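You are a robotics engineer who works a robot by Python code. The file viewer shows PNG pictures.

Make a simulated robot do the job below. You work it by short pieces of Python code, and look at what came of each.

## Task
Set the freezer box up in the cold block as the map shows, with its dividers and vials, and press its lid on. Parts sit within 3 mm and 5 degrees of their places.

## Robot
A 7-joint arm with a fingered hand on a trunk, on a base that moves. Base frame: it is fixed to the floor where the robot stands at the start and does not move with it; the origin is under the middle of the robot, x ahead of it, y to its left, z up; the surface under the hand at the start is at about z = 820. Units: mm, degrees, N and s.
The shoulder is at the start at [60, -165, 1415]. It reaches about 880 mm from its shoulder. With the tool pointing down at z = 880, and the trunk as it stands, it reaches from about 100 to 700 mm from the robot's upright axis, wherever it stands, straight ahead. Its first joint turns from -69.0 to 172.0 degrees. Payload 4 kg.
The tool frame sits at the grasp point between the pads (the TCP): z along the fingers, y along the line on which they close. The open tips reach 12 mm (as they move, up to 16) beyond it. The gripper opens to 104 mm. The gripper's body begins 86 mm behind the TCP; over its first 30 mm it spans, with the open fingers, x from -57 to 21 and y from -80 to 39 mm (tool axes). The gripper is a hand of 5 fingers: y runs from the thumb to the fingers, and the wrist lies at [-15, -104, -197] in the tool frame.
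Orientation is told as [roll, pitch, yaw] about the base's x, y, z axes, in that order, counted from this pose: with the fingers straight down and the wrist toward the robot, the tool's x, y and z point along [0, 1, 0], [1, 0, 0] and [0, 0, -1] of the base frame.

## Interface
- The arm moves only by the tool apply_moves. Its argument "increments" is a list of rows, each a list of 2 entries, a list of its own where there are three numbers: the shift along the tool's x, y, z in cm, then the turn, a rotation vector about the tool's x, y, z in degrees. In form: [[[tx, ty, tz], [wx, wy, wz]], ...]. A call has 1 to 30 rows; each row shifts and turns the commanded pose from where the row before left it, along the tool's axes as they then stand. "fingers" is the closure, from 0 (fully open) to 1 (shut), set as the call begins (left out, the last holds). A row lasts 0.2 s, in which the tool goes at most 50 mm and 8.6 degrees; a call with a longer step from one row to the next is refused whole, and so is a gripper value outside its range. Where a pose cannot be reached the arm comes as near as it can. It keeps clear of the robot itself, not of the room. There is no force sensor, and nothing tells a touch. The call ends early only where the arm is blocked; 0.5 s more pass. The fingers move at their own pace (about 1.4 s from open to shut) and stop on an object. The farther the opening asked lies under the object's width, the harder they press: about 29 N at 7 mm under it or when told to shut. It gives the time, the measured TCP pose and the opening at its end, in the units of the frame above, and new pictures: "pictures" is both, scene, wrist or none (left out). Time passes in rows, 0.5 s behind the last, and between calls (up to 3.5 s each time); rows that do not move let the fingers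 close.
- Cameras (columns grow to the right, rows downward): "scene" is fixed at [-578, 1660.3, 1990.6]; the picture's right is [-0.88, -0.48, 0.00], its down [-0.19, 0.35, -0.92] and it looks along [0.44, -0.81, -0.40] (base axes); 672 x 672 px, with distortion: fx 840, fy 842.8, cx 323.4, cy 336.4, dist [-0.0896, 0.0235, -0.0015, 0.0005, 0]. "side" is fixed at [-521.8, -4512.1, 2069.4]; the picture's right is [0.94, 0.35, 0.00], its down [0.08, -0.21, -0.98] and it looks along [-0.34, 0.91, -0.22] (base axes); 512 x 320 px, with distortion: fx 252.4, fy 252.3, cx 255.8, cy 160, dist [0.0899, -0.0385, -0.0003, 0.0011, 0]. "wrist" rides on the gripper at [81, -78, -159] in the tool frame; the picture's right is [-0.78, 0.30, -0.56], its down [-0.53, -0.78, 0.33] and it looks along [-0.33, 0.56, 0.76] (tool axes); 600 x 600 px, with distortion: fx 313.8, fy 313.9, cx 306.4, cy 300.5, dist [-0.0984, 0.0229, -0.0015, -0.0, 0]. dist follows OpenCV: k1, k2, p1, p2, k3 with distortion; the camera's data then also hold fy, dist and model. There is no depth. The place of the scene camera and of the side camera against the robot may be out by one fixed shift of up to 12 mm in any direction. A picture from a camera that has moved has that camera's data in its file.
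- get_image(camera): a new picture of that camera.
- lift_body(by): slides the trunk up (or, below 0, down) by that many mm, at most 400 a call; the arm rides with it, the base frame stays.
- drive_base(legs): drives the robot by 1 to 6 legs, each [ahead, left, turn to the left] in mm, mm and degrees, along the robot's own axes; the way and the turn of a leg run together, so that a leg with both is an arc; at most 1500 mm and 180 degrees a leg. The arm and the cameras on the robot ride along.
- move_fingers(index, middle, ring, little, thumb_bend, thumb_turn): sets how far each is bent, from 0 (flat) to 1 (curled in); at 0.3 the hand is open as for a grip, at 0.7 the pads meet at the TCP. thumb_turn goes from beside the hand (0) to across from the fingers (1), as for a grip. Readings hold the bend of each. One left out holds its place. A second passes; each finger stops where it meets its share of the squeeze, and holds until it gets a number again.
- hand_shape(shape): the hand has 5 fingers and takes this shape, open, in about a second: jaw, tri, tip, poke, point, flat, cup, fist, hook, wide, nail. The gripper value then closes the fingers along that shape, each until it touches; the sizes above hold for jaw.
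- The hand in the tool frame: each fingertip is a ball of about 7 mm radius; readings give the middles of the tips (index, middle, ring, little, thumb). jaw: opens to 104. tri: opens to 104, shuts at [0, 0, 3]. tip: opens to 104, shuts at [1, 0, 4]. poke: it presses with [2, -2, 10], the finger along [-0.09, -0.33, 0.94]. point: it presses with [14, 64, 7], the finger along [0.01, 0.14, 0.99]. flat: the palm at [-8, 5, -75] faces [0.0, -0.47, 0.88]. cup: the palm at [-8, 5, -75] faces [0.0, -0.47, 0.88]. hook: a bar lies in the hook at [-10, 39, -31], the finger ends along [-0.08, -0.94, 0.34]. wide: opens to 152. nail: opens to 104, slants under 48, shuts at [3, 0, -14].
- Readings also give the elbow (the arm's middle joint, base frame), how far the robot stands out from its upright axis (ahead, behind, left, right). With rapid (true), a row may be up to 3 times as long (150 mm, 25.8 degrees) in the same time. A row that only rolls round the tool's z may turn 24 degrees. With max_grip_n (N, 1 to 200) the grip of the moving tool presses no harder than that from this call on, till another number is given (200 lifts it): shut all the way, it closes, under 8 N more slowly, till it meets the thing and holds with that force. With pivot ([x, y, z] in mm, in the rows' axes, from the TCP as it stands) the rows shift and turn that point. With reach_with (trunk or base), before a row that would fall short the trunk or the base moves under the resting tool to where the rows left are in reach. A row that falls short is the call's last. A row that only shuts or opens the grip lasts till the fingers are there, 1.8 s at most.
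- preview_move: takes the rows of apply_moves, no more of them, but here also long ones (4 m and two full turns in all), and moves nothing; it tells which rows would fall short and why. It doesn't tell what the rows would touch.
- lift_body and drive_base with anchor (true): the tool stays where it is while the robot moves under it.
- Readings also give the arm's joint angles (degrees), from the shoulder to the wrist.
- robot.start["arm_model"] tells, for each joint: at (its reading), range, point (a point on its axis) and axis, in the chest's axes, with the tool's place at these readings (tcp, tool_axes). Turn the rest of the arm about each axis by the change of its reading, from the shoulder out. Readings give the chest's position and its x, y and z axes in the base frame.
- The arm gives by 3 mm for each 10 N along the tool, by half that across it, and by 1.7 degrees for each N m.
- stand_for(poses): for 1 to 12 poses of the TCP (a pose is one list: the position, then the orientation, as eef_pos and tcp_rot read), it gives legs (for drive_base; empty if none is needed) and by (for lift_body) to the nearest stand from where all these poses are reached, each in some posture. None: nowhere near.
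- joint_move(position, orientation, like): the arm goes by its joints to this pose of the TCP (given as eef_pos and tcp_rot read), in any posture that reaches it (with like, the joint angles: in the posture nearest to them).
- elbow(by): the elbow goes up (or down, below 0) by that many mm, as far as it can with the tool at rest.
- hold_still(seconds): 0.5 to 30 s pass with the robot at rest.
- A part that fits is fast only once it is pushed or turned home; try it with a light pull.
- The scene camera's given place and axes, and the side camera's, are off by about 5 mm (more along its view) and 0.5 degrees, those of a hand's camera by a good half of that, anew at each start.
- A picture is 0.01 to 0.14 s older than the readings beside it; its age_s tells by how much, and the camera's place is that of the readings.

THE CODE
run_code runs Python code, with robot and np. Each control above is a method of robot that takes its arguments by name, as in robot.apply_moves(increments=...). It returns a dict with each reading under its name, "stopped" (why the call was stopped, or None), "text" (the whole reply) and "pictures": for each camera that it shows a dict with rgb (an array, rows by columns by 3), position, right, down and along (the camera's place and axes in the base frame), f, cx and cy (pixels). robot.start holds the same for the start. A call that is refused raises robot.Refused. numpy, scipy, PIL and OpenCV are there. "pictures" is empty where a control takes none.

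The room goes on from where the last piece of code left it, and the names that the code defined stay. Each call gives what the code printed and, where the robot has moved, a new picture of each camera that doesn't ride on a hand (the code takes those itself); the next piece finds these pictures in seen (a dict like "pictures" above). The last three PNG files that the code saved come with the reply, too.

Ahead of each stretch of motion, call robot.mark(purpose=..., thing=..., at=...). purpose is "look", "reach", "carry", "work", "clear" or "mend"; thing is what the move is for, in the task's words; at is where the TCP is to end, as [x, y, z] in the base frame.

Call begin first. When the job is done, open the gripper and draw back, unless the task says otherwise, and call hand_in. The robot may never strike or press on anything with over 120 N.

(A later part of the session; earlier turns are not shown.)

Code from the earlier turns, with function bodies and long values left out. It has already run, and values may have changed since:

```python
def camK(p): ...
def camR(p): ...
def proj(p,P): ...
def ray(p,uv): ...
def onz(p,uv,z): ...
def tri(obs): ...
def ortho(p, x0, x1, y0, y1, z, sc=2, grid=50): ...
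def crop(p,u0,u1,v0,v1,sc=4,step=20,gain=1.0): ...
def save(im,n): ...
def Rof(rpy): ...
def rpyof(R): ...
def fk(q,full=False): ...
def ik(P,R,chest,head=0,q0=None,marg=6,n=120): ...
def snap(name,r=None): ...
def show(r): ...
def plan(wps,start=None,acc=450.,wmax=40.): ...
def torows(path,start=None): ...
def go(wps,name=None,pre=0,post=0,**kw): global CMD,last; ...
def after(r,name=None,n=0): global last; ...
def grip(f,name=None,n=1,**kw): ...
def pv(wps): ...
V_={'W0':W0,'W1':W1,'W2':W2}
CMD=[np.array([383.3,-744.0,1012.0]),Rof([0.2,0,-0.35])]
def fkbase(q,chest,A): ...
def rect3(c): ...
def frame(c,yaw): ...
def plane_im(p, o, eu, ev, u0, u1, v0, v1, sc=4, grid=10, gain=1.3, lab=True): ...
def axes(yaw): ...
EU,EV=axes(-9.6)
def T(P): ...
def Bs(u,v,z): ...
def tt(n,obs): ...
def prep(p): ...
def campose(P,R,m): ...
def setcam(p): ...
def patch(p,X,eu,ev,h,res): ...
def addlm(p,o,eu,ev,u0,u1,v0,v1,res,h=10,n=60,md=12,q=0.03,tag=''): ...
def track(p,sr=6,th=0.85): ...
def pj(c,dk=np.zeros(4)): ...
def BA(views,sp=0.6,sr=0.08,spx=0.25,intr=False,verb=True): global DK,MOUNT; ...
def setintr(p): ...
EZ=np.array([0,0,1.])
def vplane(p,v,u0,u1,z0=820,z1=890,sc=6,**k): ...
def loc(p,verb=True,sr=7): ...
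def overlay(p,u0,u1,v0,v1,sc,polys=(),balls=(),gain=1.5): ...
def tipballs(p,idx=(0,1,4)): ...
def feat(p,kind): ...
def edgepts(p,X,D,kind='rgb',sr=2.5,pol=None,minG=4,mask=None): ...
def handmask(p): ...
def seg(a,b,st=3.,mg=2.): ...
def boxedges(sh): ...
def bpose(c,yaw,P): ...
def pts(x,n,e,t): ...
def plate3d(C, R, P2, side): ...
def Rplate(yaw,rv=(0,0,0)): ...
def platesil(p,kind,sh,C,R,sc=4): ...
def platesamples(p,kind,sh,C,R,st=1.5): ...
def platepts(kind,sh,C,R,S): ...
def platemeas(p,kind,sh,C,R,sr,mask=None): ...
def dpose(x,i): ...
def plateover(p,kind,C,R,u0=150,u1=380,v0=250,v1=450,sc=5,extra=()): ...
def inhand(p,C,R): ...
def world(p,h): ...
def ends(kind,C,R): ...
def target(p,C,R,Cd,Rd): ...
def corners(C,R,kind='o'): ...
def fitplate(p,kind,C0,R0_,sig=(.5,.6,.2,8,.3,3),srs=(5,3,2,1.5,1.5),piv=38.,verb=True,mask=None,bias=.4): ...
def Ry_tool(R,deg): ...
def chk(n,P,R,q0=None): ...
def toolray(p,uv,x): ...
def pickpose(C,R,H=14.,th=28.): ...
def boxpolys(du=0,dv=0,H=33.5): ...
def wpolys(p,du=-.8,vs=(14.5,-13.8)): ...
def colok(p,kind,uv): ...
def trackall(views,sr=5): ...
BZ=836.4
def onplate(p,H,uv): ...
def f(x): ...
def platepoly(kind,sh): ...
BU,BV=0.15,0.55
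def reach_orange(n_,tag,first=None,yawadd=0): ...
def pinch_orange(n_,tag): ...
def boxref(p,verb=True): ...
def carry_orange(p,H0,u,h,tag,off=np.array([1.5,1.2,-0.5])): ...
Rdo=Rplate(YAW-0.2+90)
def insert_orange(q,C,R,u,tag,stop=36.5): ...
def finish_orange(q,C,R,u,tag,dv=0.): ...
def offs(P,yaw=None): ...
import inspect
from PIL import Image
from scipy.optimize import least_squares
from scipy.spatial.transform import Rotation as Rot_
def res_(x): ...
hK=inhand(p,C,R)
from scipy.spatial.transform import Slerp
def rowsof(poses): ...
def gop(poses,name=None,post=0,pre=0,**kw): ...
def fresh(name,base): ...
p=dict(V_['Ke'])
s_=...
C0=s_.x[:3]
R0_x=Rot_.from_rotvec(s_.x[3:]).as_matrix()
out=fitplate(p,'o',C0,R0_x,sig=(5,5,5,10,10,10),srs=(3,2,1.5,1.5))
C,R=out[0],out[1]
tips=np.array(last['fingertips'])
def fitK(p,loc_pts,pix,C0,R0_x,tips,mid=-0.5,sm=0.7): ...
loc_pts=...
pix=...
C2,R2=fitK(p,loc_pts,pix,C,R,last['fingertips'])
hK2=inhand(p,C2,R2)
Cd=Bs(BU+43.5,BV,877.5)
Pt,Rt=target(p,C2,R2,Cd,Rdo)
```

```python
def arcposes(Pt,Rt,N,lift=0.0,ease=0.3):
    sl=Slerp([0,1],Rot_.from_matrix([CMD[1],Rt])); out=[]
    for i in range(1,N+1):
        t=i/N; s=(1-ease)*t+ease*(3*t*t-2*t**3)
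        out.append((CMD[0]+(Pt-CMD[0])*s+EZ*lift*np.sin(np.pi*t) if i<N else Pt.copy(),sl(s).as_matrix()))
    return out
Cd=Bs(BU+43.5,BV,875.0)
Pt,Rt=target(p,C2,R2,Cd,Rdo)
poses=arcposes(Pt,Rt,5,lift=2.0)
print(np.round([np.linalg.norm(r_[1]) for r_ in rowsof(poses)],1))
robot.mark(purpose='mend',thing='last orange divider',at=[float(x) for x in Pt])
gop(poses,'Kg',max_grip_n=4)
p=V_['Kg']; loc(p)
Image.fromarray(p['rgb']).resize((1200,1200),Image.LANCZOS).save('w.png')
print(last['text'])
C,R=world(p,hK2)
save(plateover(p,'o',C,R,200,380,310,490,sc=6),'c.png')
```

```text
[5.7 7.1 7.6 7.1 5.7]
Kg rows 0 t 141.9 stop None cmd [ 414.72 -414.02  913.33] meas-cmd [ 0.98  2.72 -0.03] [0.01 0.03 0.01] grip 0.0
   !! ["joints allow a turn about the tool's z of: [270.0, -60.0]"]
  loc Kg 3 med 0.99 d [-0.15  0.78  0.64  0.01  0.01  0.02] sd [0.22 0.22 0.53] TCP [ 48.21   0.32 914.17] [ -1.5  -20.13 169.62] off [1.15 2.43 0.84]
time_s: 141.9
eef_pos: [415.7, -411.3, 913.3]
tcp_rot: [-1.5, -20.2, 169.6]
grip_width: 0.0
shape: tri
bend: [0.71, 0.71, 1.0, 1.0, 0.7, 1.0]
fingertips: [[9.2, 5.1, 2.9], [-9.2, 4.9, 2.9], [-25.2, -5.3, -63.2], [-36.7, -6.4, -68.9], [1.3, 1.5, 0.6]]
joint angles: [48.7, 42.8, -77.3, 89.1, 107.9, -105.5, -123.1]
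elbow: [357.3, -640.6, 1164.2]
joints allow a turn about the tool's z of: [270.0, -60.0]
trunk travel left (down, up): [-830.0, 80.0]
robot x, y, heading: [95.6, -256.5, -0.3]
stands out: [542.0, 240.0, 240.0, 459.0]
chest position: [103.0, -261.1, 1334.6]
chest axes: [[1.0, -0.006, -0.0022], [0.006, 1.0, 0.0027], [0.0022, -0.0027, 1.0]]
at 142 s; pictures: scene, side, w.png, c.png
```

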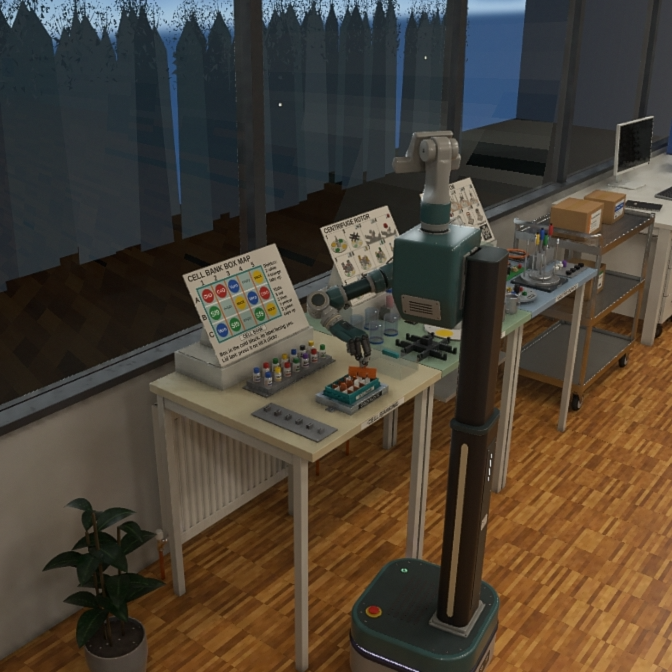

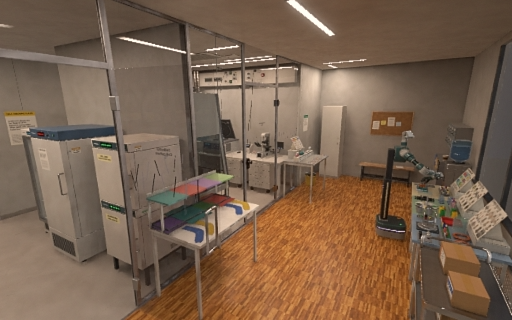

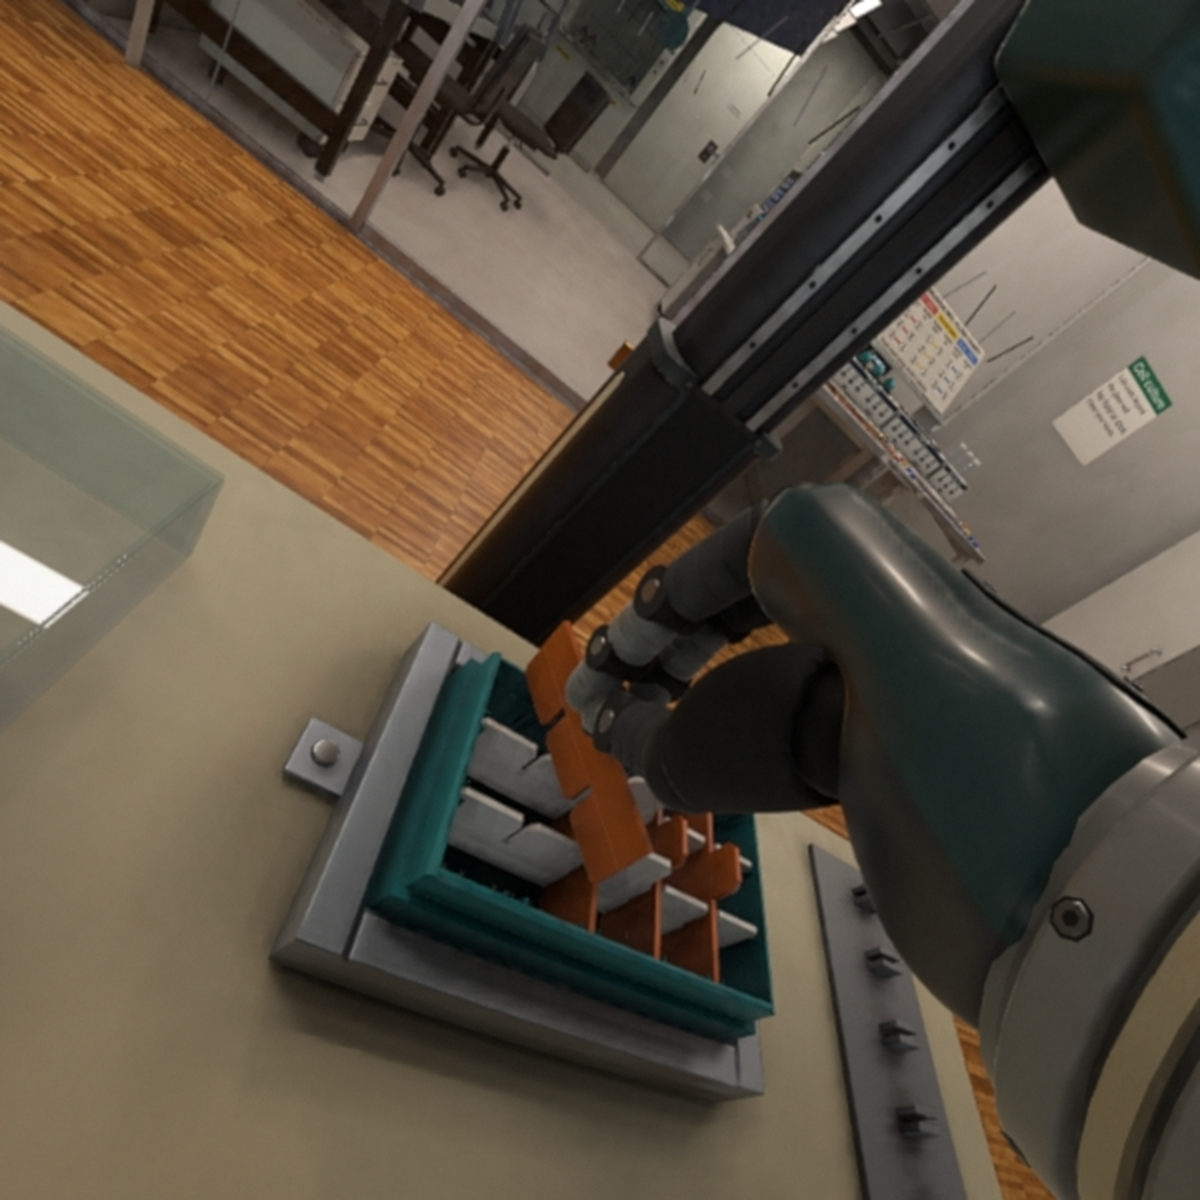

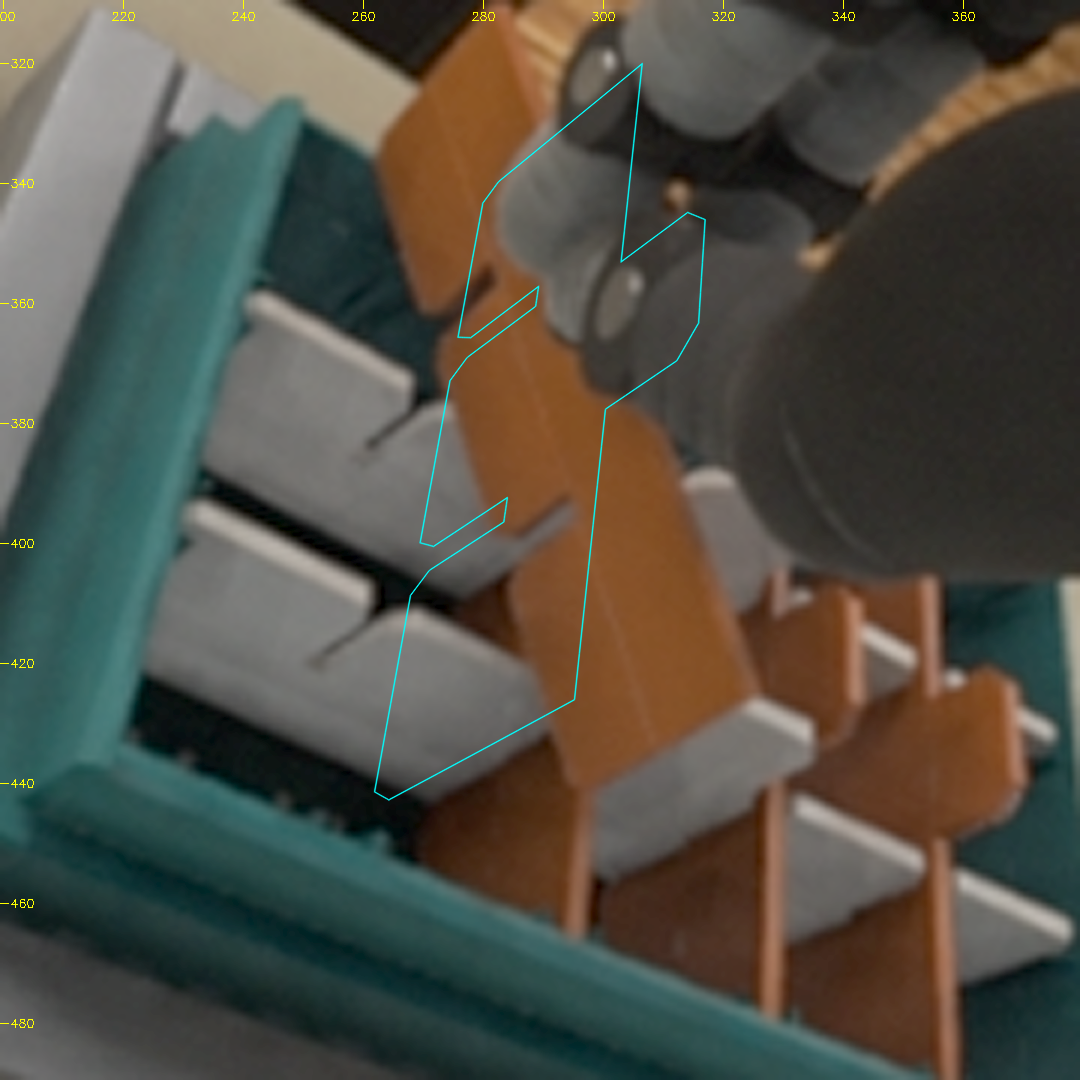

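```python
r=robot.get_image(camera='wrist'); rgb=r['pictures']['wrist']['rgb']
print(np.abs(rgb[310:440,260:330].astype(float)-p['rgb'][310:440,260:330]).mean())
C0,R0_x=world(p,hK)
loc_pts=np.array([[-41.9,0,32],[41.9,0,32],[-14.5,0,16],[14.5,0,16],[-14.5,0,0],[14.5,0,0],[-41,0,1],[41,0,1]])
pix=np.array([[283.5,310.5],[325.5,426],[281.5,355],[294.5,393.5],[272,364],[283.5,402],[262,334],[296,440]])
C2,R2=fitK(p,loc_pts,pix,C0,R0_x,last['fingertips'])
out=fitplate(p,'o',C2,R2,sig=(1,1,1,3,3,3),srs=(3,2,1.5,1.5))
C,R=out[0],out[1]
print(T(C)); print(R)
save(plateover(p,'o',C,R,230,360,295,460,sc=7),'c.png')
hK3=inhand(p,C,R); print(hK3); print((np.array(last['fingertips'])-hK3[0])@hK3[1])
print(np.round(T(C-41.9*R[:,0]),1),np.round(T(C+41.9*R[:,0]),1))
Cd=Bs(BU+43.5,BV,875)
Pt,Rt=target(p,C,R,Cd,Rdo); print(T(Pt),rpyof(Rt))
```

```text
1.5084249084249084
[-1.3 -1.2 -1.1 -0.1  1.4 -0.5  1.5 -0.  -1.   1.4 -0.5  0.9  0.5 -1.   0.1  0.4 -0.9] [0.59 0.61 0.7 ] [0.79 0.65 0.66]
  plate n 92 rms 0.38 d [-0.02 -0.26  0.51  0.59 -0.66 -0.24 -0.4 ] sd [0.21 0.5  0.65 0.53 0.48 0.4  0.16]
[ 39.05  -6.47 872.21]
[[ 0.94 -0.35  0.03]
 [ 0.35  0.93 -0.12]
 [ 0.02  0.12  0.99]]
(array([-7.97, -7.95, 42.  ]), array([[-0.52, -0.85,  0.09],
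       [-0.8 ,  0.52,  0.3 ],
       [-0.3 ,  0.08, -0.95]]))
[[ -7.68 -10.89  42.62]
 [  2.11   4.59  40.87]
 [ 38.43   7.39  99.19]
 [ 47.03  16.1  103.23]
 [  0.02  -6.28  43.01]]
[ 60.1 -42.7 871.4] [ 18.   29.7 873. ]
[ 52.26   1.87 917.18] [  5.54 -17.3  136.83]
at 142 s; pictures: c.png
```

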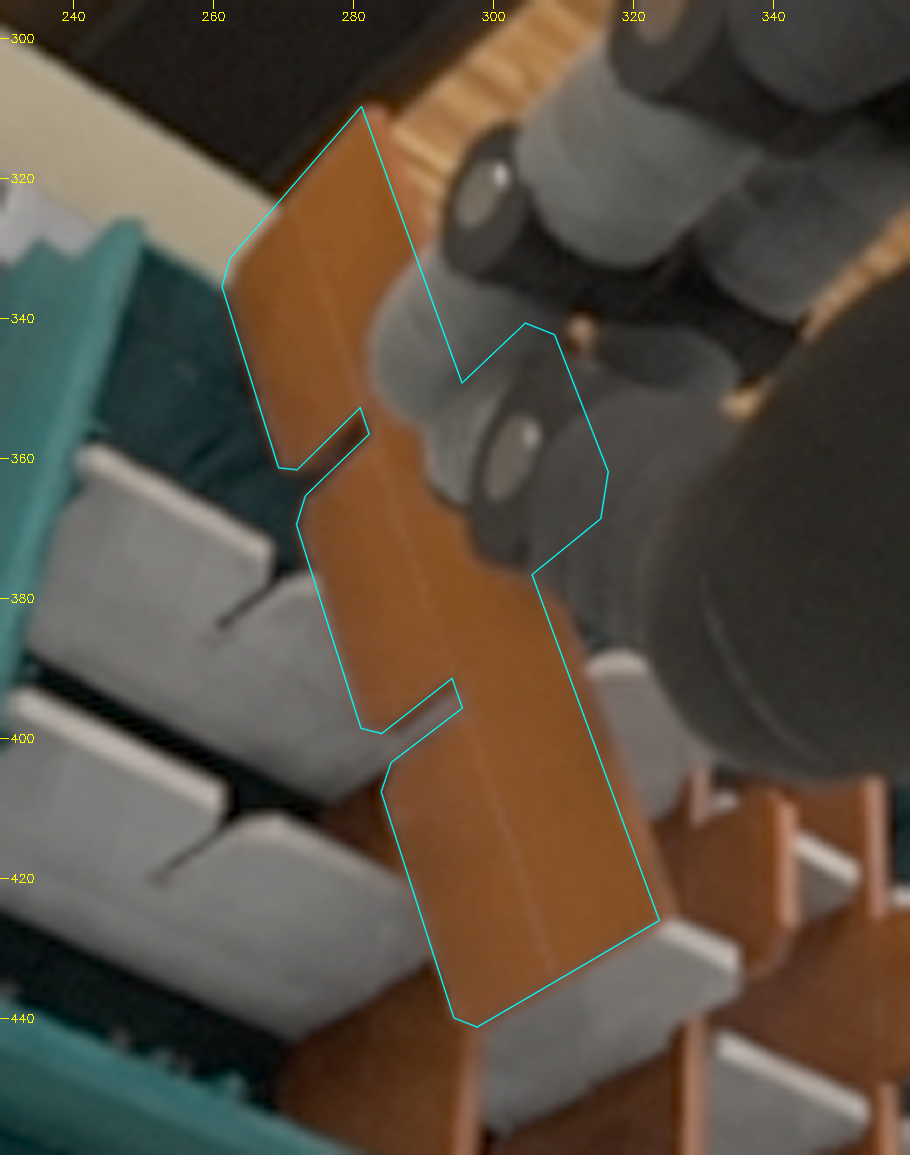

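```python
poses=arcposes(Pt,Rt,5,lift=3.5)
print(np.round([np.linalg.norm(r_[1]) for r_ in rowsof(poses)],1))
robot.mark(purpose='mend',thing='last orange divider',at=[float(x) for x in Pt])
gop(poses,'Kh')
p=V_['Kh']; loc(p)
print(last['fingertips'])
C,R=world(p,hK3)
out=fitplate(p,'o',C,R,sig=(2,1,1,4,4,4),srs=(4,3,2,1.5,1.5))
C,R=out[0],out[1]
print(T(C)); print(R)
hK4=inhand(p,C,R); print(hK4); print((np.array(last['fingertips'])-hK4[0])@hK4[1])
print(np.round(T(C-41.9*R[:,0]),1),np.round(T(C+41.9*R[:,0]),1))
save(plateover(p,'o',C,R,200,380,295,490,sc=6),'c.png')
```

```text
[5.4 6.7 7.2 6.7 5.4]
Kh rows 0 t 143.4 stop None cmd [ 416.73 -415.84  917.18] meas-cmd [ 1.87  3.54 -0.98] [-0.18  0.17  0.25] grip 0.0
   !! ["joints allow a turn about the tool's z of: [240.0, -100.0]"]
  loc Kh 4 med 0.71 d [-0.31  0.61  0.42  0.01  0.03 -0.04] sd [0.16 0.21 0.36] TCP [ 49.04   3.23 917.4 ] [  5.73 -17.29 136.83] off [1.88 2.94 0.22]
[[9.2, 5.1, 2.9], [-9.2, 4.9, 2.9], [-25.2, -5.3, -63.2], [-36.7, -6.4, -68.9], [1.3, 1.5, 0.6]]
  plate n 82 rms 0.29 d [ 0.79 -0.31  0.06  0.94 -0.27  0.11  0.09] sd [0.4  0.53 0.74 0.62 0.65 0.51 0.22]
[ 42.83   2.05 874.44]
[[ 0.99  0.17 -0.  ]
 [-0.17  0.99 -0.01]
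 [ 0.    0.01  1.  ]]
(array([-8.73, -8.55, 41.67]), array([[-0.52, -0.84,  0.11],
       [-0.8 ,  0.53,  0.29],
       [-0.3 ,  0.07, -0.95]]))
[[ -8.46 -10.49  42.77]
 [  1.34   4.95  40.72]
 [ 37.94   8.63  98.82]
 [ 46.58  17.38 102.67]
 [ -0.76  -5.88  43.05]]
[ 42.8 -39.9 874.3] [ 42.9  43.9 874.5]
at 143 s; pictures: scene, side, c.png
```

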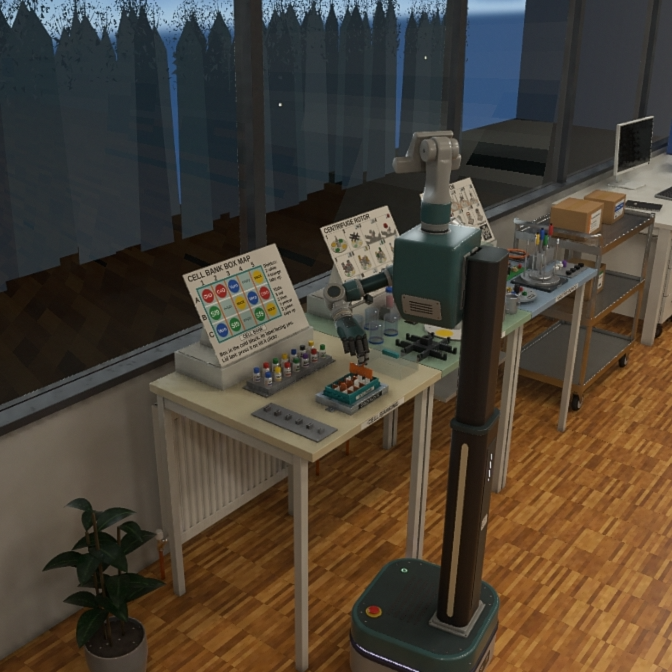

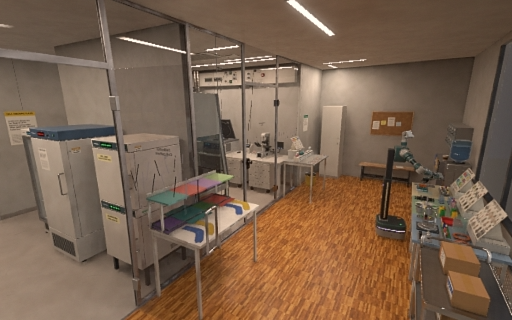

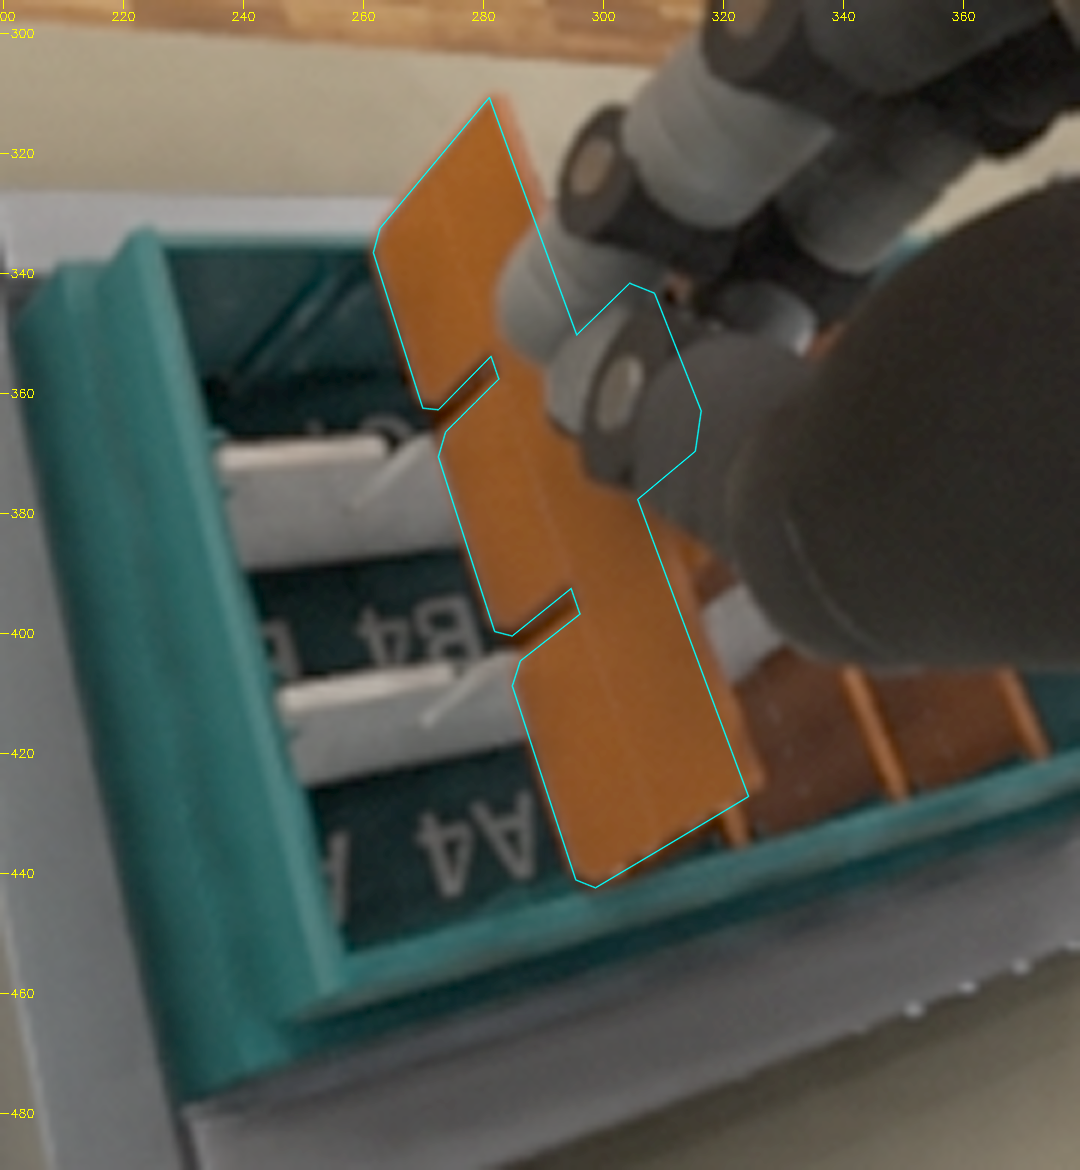

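```python
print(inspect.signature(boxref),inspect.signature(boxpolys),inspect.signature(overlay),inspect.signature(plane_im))
out=fitplate([V_['Kg'],V_['Kh']],'o',C,R,sig=(2,1,1,4,4,4),srs=(2,1.5,1.5)) if False else None
for h in (hK3,hK4):
    Cc,Rc=world(p,h); print(np.round(T(Cc-41.9*Rc[:,0]),1),np.round(T(Cc+41.9*Rc[:,0]),1))
im=plane_im(p,Bs(BU,BV,BZ+32),EU,EV,10,80,-50,50,10,10,1.6)
save(im,'c.png')
```

```text
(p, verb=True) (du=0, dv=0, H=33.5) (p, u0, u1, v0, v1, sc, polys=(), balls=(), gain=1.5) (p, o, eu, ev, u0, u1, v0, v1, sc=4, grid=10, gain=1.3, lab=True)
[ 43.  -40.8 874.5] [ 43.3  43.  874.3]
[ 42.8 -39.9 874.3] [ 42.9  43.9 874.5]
at 143 s; pictures: c.png
```

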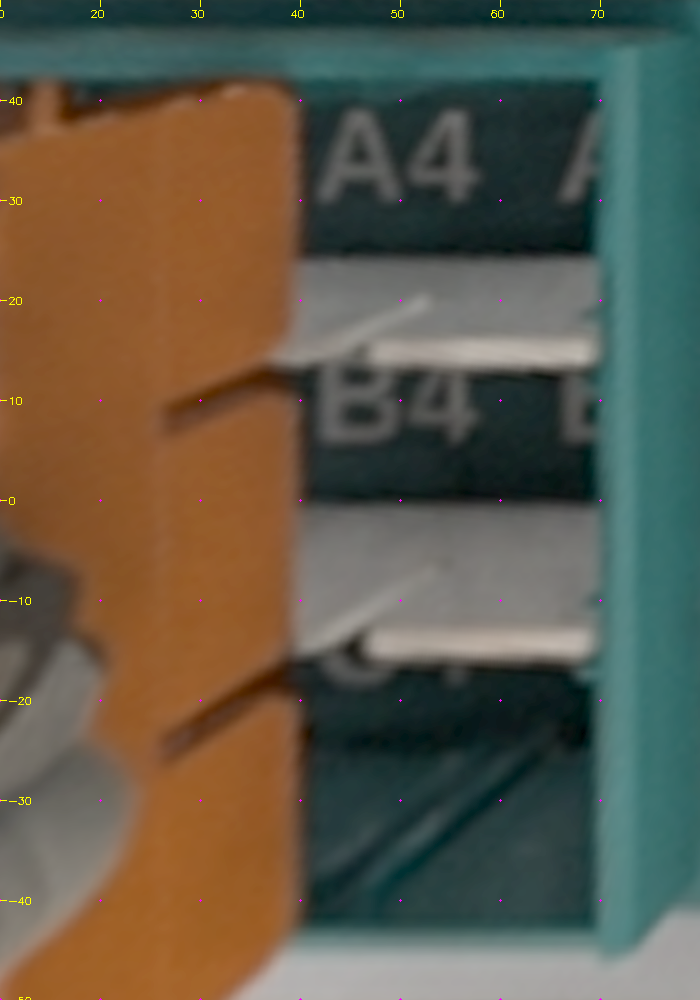

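```python
P0=CMD[0].copy(); Rk=CMD[1].copy()
d=EU*0.85-EV*0.75
poses=[(P0+d-EZ*1.5,Rk),(P0+d-EZ*4,Rk),(P0+d-EZ*7,Rk),(P0+d-EZ*11,Rk),(P0+d-EZ*15,Rk)]
robot.mark(purpose='carry',thing='last orange divider',at=[float(x) for x in P0+d-EZ*38])
gop(poses,'Ki')
p=V_['Ki']; loc(p)
print(last['fingertips'])
C,R=world(p,hK4)
print(np.round(T(C-41.9*R[:,0]),1),np.round(T(C+41.9*R[:,0]),1))
save(plateover(p,'o',C,R,200,380,295,490,sc=6),'c.png')
```

```text
Ki rows 0 t 144.8 stop None cmd [ 415.85 -416.55  902.18] meas-cmd [-0.25  2.15 -0.08] [-0.18  0.04  0.32] grip 0.0
   !! ["joints allow a turn about the tool's z of: [240.0, -100.0]"]
  loc Ki 4 med 0.78 d [-0.06  1.69 -0.05  0.03 -0.   -0.04] sd [0.17 0.23 0.35] TCP [ 49.97   1.61 902.62] [  5.62 -17.32 136.98] off [1.01 3.01 0.44]
[[9.2, 5.1, 2.9], [-9.2, 4.9, 2.9], [-25.2, -5.3, -63.2], [-36.7, -6.4, -68.9], [1.3, 1.5, 0.6]]
[ 43.7 -41.5 859.5] [ 43.6  42.3 859.8]
at 145 s; pictures: scene, side, c.png
```

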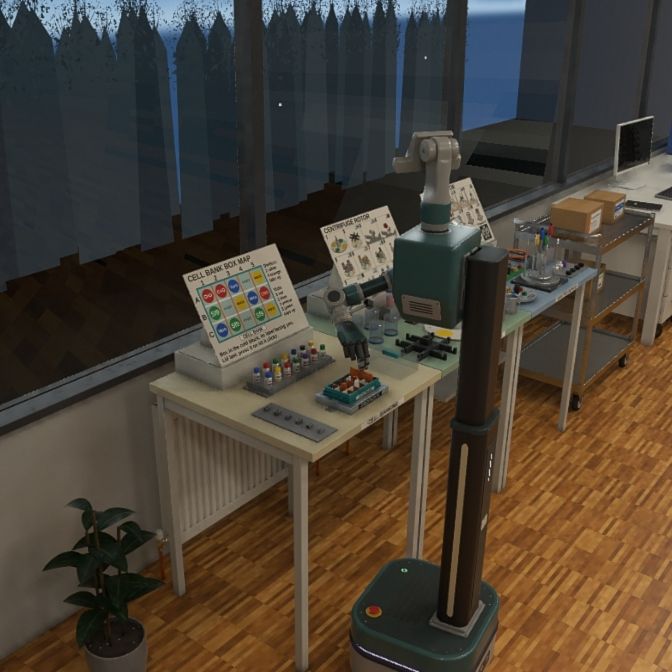

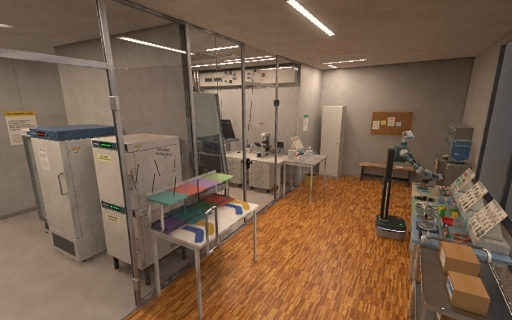

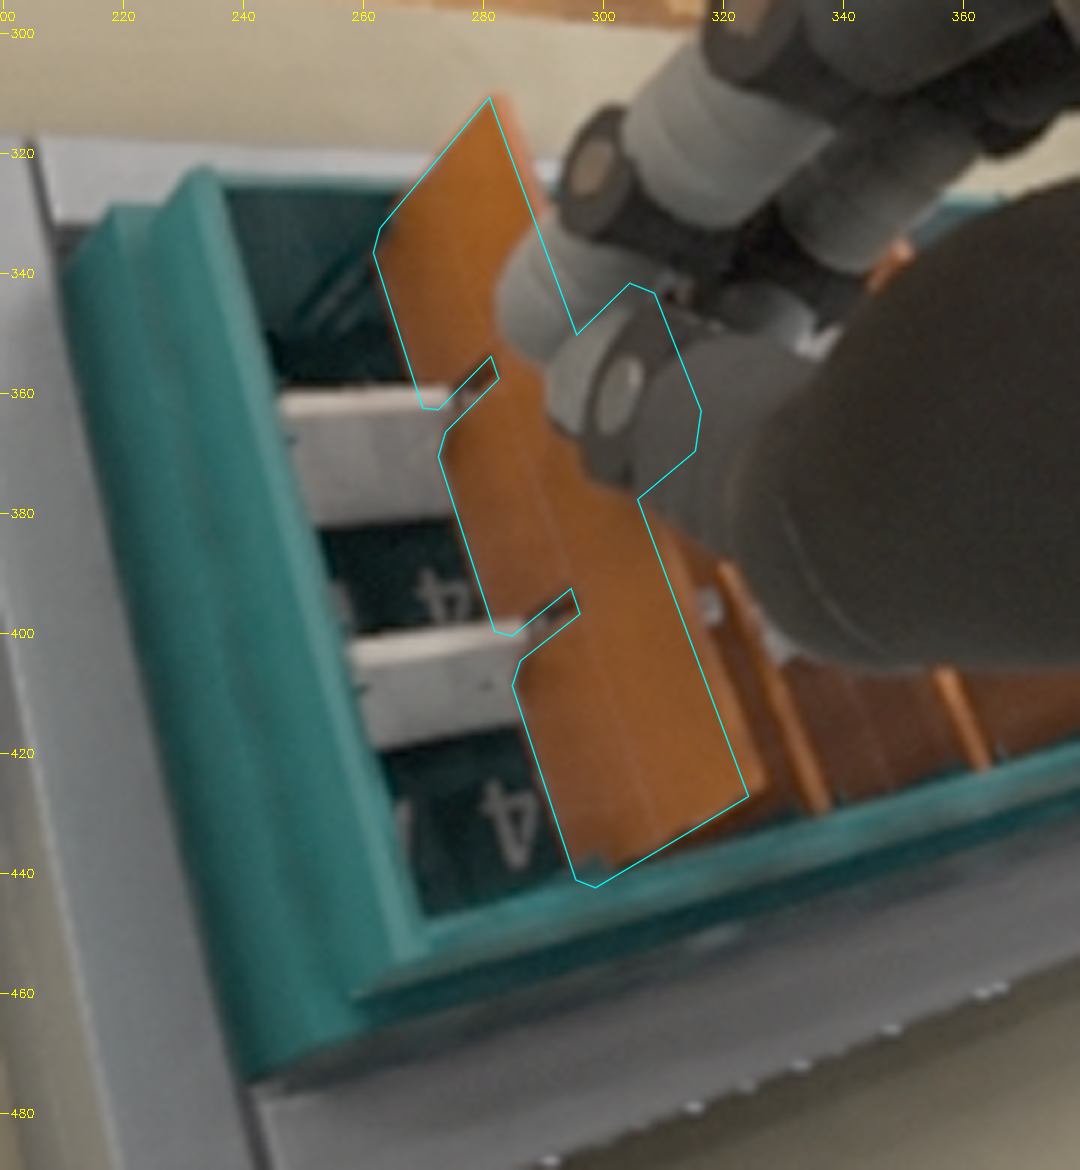

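```python
P0=CMD[0].copy()
poses=[(P0-EZ*z,Rk) for z in (5,11,17,21,23.2)]
gop(poses,'Kj')
p=V_['Kj']; loc(p)
print(last['fingertips'])
C,R=world(p,hK4)
print(np.round(T(C-41.9*R[:,0]),1),np.round(T(C+41.9*R[:,0]),1))
save(plateover(p,'o',C,R,200,380,295,490,sc=6),'c.png')
print([k for k in V_])
```

```text
Kj rows 0 t 146.3 stop None cmd [ 415.85 -416.55  878.98] meas-cmd [ 0.05  0.95 -1.18] [-0.18  0.04  0.32] grip 0.0
   !! ["joints allow a turn about the tool's z of: [90.0, -90.0]"]
  loc Kj 3 med 1.27 d [ 0.8   0.99  0.18  0.01 -0.   -0.02] sd [0.32 0.34 0.46] TCP [ 51.02   2.64 878.7 ] [  5.65 -17.28 136.94] off [ 1.84  1.81 -0.27]
[[9.2, 5.1, 2.9], [-9.2, 4.9, 2.9], [-25.2, -5.3, -63.2], [-36.7, -6.4, -68.9], [1.3, 1.5, 0.6]]
[ 44.8 -40.4 835.6] [ 44.8  43.4 835.9]
['W0', 'W1', 'W2', 'B0', 'B1', 'B2', 'B3', 'B4', 'B5', 'D0', 'D1', 'D2', 'D3', 'D4', 'D5', 'D6', 'D7', 'D8', 'D9', 'D10', 'D11', 'E0', 'E1', 'E2', 'E3', 'E4', 'E5', 'E6', 'F0', 'F2', 'F3', 'G0', 'G1', 'G2', 'G3', 'G4', 'G5', 'G6', 'G7', 'G8', 'G9', 'H0', 'Ia', 'Ib', 'Ic', 'Id', 'Id2', 'Ie', 'Ja', 'Jb', 'Jc', 'Je', 'Ka', 'Kb', 'Kc', 'Kd', 'Ke', 'Kf', 'Kg', 'Kh', 'Ki', 'Kj']
at 146 s; pictures: scene, side, c.png
```

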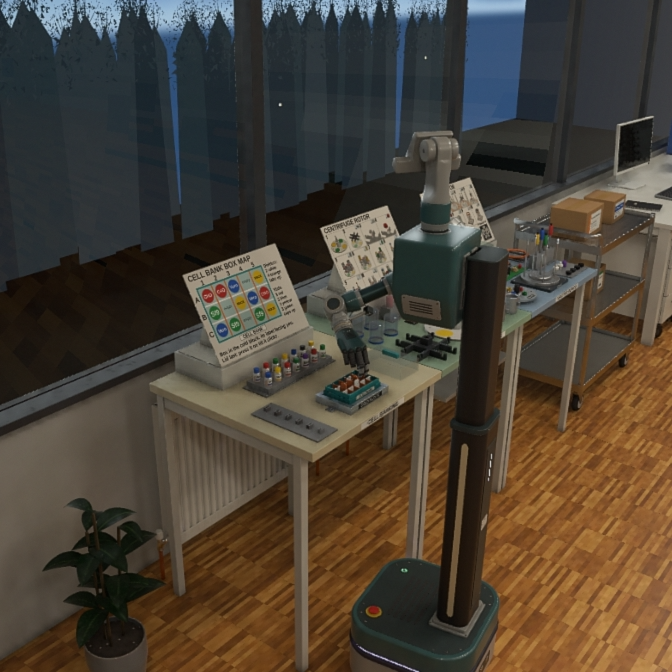

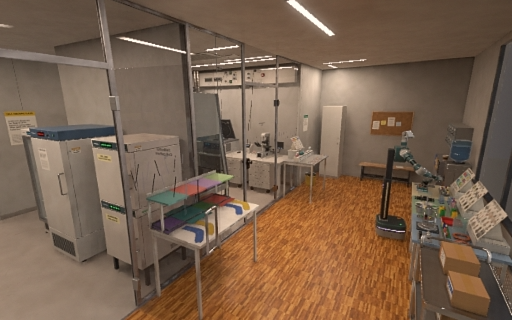

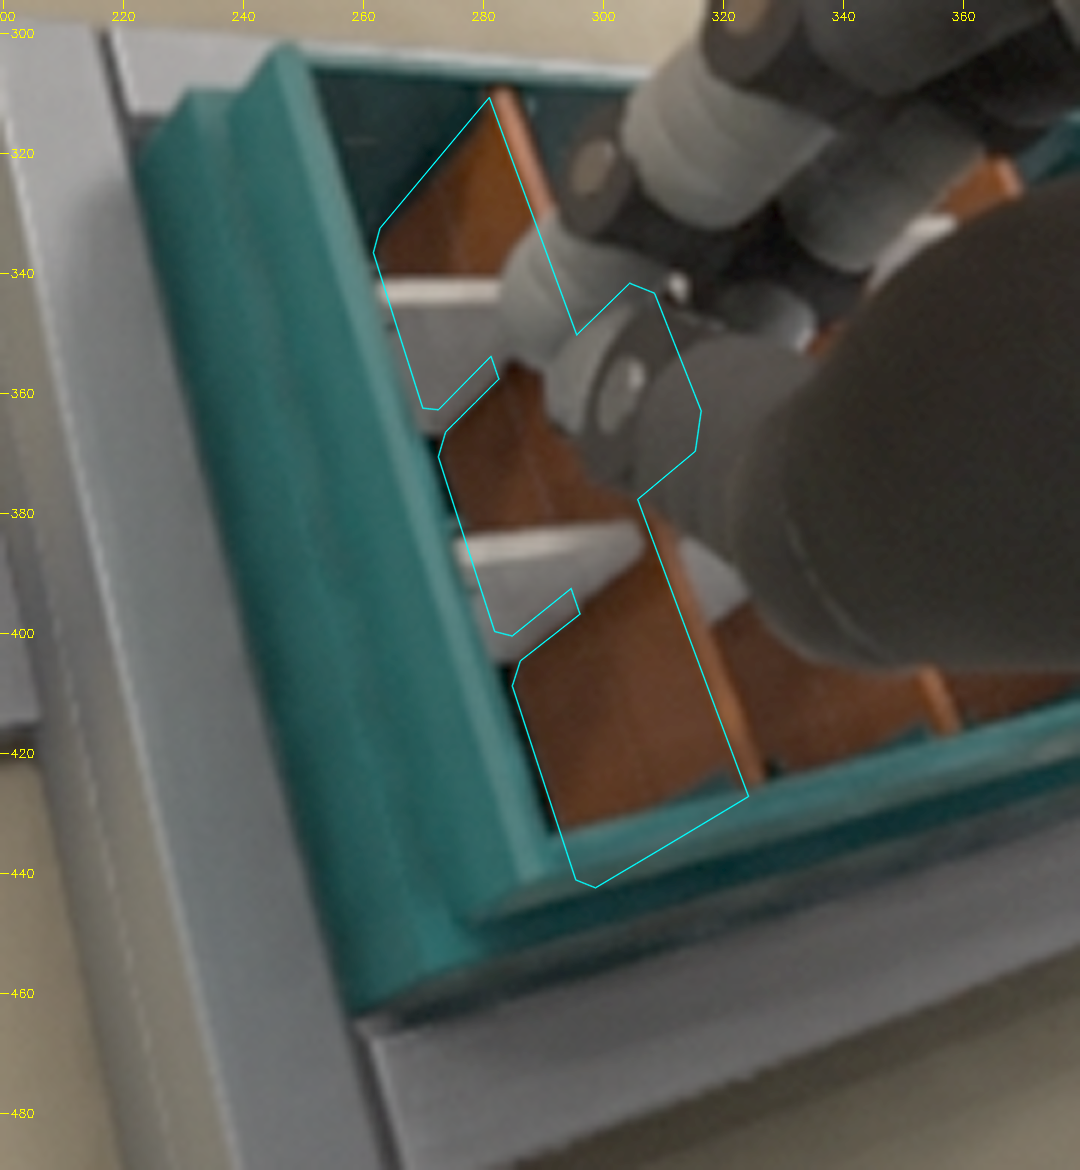

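```python
for k,q in V_.items():
    if 'P' in q:
        a=[proj(q,Bs(u,235,880)) for u in (-135,0,135)]
        print(k,np.round(T(q['P'])),np.round(rpyof(q['R'])),np.round(np.array(a).ravel()), len(q.get('obs',{})))
```

```text
W0 [ 141. -114. 1092.] [ 0. -0. -0.] [204. 111. 264. 169. 320. 225.] 239
W1 [ 381.   24. 1091.] [ 0. -0. -0.] [-12.   1.  80.  86. 158. 157.] 73
W2 [ 381.   25. 1013.] [ 0. -0. -0.] [-48. -98.  80.  28. 170. 114.] 47
B0 [240. 219. 925.] [-0.  0. 80.] [373. 135. 354. 189. 325. 274.] 169
B1 [244. 216. 858.] [-0.  0. 80.] [411. 101. 400. 152. 381. 239.] 145
B2 [244. 216. 859.] [-0.  0. 80.] [411. 101. 400. 152. 380. 239.] 132
B3 [  3.   0. 904.] [ 0. -0. -9.] [255.  83. 355. 173. 433. 246.] 159
B4 [  1.   2. 871.] [  0.  -0. -10.] [269.  53. 376. 153. 457. 233.] 112
B5 [-24.   1. 927.] [  0.  -0. -10.] [265. 119. 359. 200. 431. 266.] 188
D0 [-232.   14.  897.] [  0.  -0. -10.] [419. 233. 483. 295. 532. 344.] 211
D1 [-232.   16.  869.] [  0.  -0. -10.] [439. 221. 504. 289. 551. 340.] 168
D2 [-232.   16.  870.] [  0.  -0. -10.] [438. 222. 503. 289. 551. 340.] 171
D3 [  1.  14. 922.] [  0.  -0. -10.] [242. 104. 343. 190. 422. 260.] 151
D4 [  1.  14. 916.] [-0. -3. -8.] [246. 112. 343. 198. 419. 269.] 177
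D5 [  1.  15. 905.] [-0. -4. -8.] [249. 106. 348. 194. 426. 266.] 164
D6 [  1.  15. 879.] [-0. -4. -8.] [261.  84. 364. 179. 444. 256.] 147
D7 [-231.  135.  870.] [-0. -4. -8.] [426. 312. 504. 381. 558. 430.] 130
D8 [-231.  135.  870.] [-0. -4. -8.] [426. 313. 504. 382. 558. 430.] 134
D9 [  2. -13. 917.] [-0. -4. -8.] [254. 105. 346. 187. 419. 255.] 170
D10 [  3. -13. 908.] [-0. -4. -7.] [261. 100. 352. 184. 425. 255.] 172
D11 [  2. -14. 880.] [-0. -4. -7.] [275.  77. 370. 168. 444. 244.] 143
E0 [-30. -15. 931.] [ 0. -0. -9.] [274. 119. 362. 197. 433. 261.] 185
E1 [-231.  -26.  894.] [ -0.  -3. -10.] [414. 216. 475. 276. 521. 324.] 217
E2 [-231.  -25.  870.] [ -0.  -3. -10.] [430. 205. 491. 269. 537. 319.] 185
E3 [-231.  -25.  870.] [ -0.  -3. -10.] [430. 205. 491. 269. 537. 319.] 187
E4 [-232.  -25.  925.] [ -0.  -3. -10.] [395. 229. 456. 286. 503. 331.] 229
E5 [-42.   1. 920.] [ 0. -7. 58.] [431. 316. 461. 428. 499. 576.] 109
E6 [-42.   1. 920.] [ 0. -7. 58.] [431. 316. 461. 428. 499. 576.] 103
F0 [-231.  -66.  893.] [  0.  -5. -10.] [411. 201. 470. 259. 515. 306.] 217
F2 [-231.  -65.  870.] [  0.  -5. -10.] [425. 191. 484. 253. 529. 302.] 201
F3 [-231.  -65.  870.] [  0.  -5. -10.] [425. 192. 484. 253. 529. 302.] 202
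G0 [-48.   7. 899.] [28. -1. 39.] [463. 222. 557. 326. 697. 481.] 112
G1 [-50.   6. 875.] [28. -1. 38.] [476. 203. 581. 309. 760. 480.] 64
G2 [-50.   7. 874.] [28. -1. 38.] [475. 202. 581. 309. 760. 480.] 61
G3 [-53.   7. 892.] [28. -1. 38.] [469. 218. 567. 322. 723. 484.] 82
G4 [ 13.   1. 908.] [-62.  -0.  -9.] [392. -34. 348. 142. 325. 236.] 135
G5 [ 11.   1. 891.] [-62.  -0.  -9.] [413. -24. 364. 148. 337. 241.] 132
G6 [ 13.   0. 880.] [-62.  -0.  -9.] [429. -22. 375. 150. 345. 242.] 134
G7 [ 11.   1. 888.] [-62.  -3.  -9.] [401. -27. 356. 147. 331. 239.] 134
G8 [ 11.   2. 880.] [-64.  -3.  -9.] [422. -20. 364. 150. 334. 241.] 134
G9 [ 10.   2. 880.] [-64.  -3.  -9.] [421. -19. 364. 151. 334. 241.] 134
H0 [-45. -11. 935.] [-0. -4. -8.] [279. 147. 362. 221. 429. 283.] 193
Ia [-230.   57.  869.] [-0. -4. -8.] [429. 254. 497. 323. 546. 373.] 161
Ib [-230.   56.  869.] [-0. -4. -8.] [429. 254. 497. 322. 547. 373.] 161
Ic [-14.   0. 931.] [-1. -5. 80.] [449. 373. 451. 490. 453. 678.] 30
Id [-15.   0. 916.] [-0. -5. 77.] [458. 358. 467. 477. 480. 665.] 28
Id2 [-15.   2. 915.] [-1. -5. 76.] [456. 354. 464. 473. 475. 656.] 26
Ie [-15.   2. 879.] [-1. -5. 77.] [485. 347. 500. 473. 528. 688.] 26
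Ja [-231.   96.  871.] [-0. -4. -8.] [427. 282. 499. 351. 551. 401.] 156
Jb [-231.   95.  869.] [-0. -4. -8.] [429. 281. 502. 350. 553. 401.] 155
Jc [-42.   1. 919.] [-0. -5. 79.] [458. 386. 464. 515. 478. 743.] 32
Je [-42.  -0. 879.] [-0. -5. 79.] [492. 380. 508. 521. 565. 832.] 27
Ka [-234.  -64.  868.] [-0. -4. -8.] [434. 198. 491. 261. 535. 311.] 200
Kb [-234.  -64.  869.] [-0. -4. -8.] [434. 198. 491. 260. 535. 311.] 200
Kc [ 46.  -1. 919.] [-0. -7. 82.] [456. 342. 462. 441. 468. 600.] 23
Kd [ 46.  -1. 919.] [-0. -7. 82.] [456. 342. 462. 441. 468. 600.] 23
Ke [ 49.   2. 920.] [  0. -18. 136.] [  523.   609.   485.   807.  -142. 16888.] 4
Kf [ 49.   2. 920.] [  0. -18. 136.] [  523.   609.   485.   807.  -142. 16888.] 4
Kg [ 48.   0. 914.] [ -2. -20. 170.] [ 1.22e+03  3.05e+03  6.30e+01  2.17e+04  5.26e+08 -7.77e+08] 3
Kh [ 49.   3. 917.] [  6. -17. 137.] [  563.   629.   530.   877.  -736. 28985.] 4
Ki [ 50.   2. 903.] [  6. -17. 137.] [  587.   635.   583.   936.   387. 80020.] 4
Kj [ 51.   3. 879.] [  6. -17. 137.] [   627.    638.    694.   1037.  37636. 581357.] 3
at 146 s; pictures: none, as the robot has not moved
```

```python
save(crop(V_['D6'],220,500,30,310,sc=5),'a.png')
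save(crop(V_['D7'],390,600,270,480,sc=6),'b.png')
save(crop(V_['B1'],330,480,60,280,sc=6),'c.png')
```

```text
at 146 s; pictures: a.png, b.png, c.png
```

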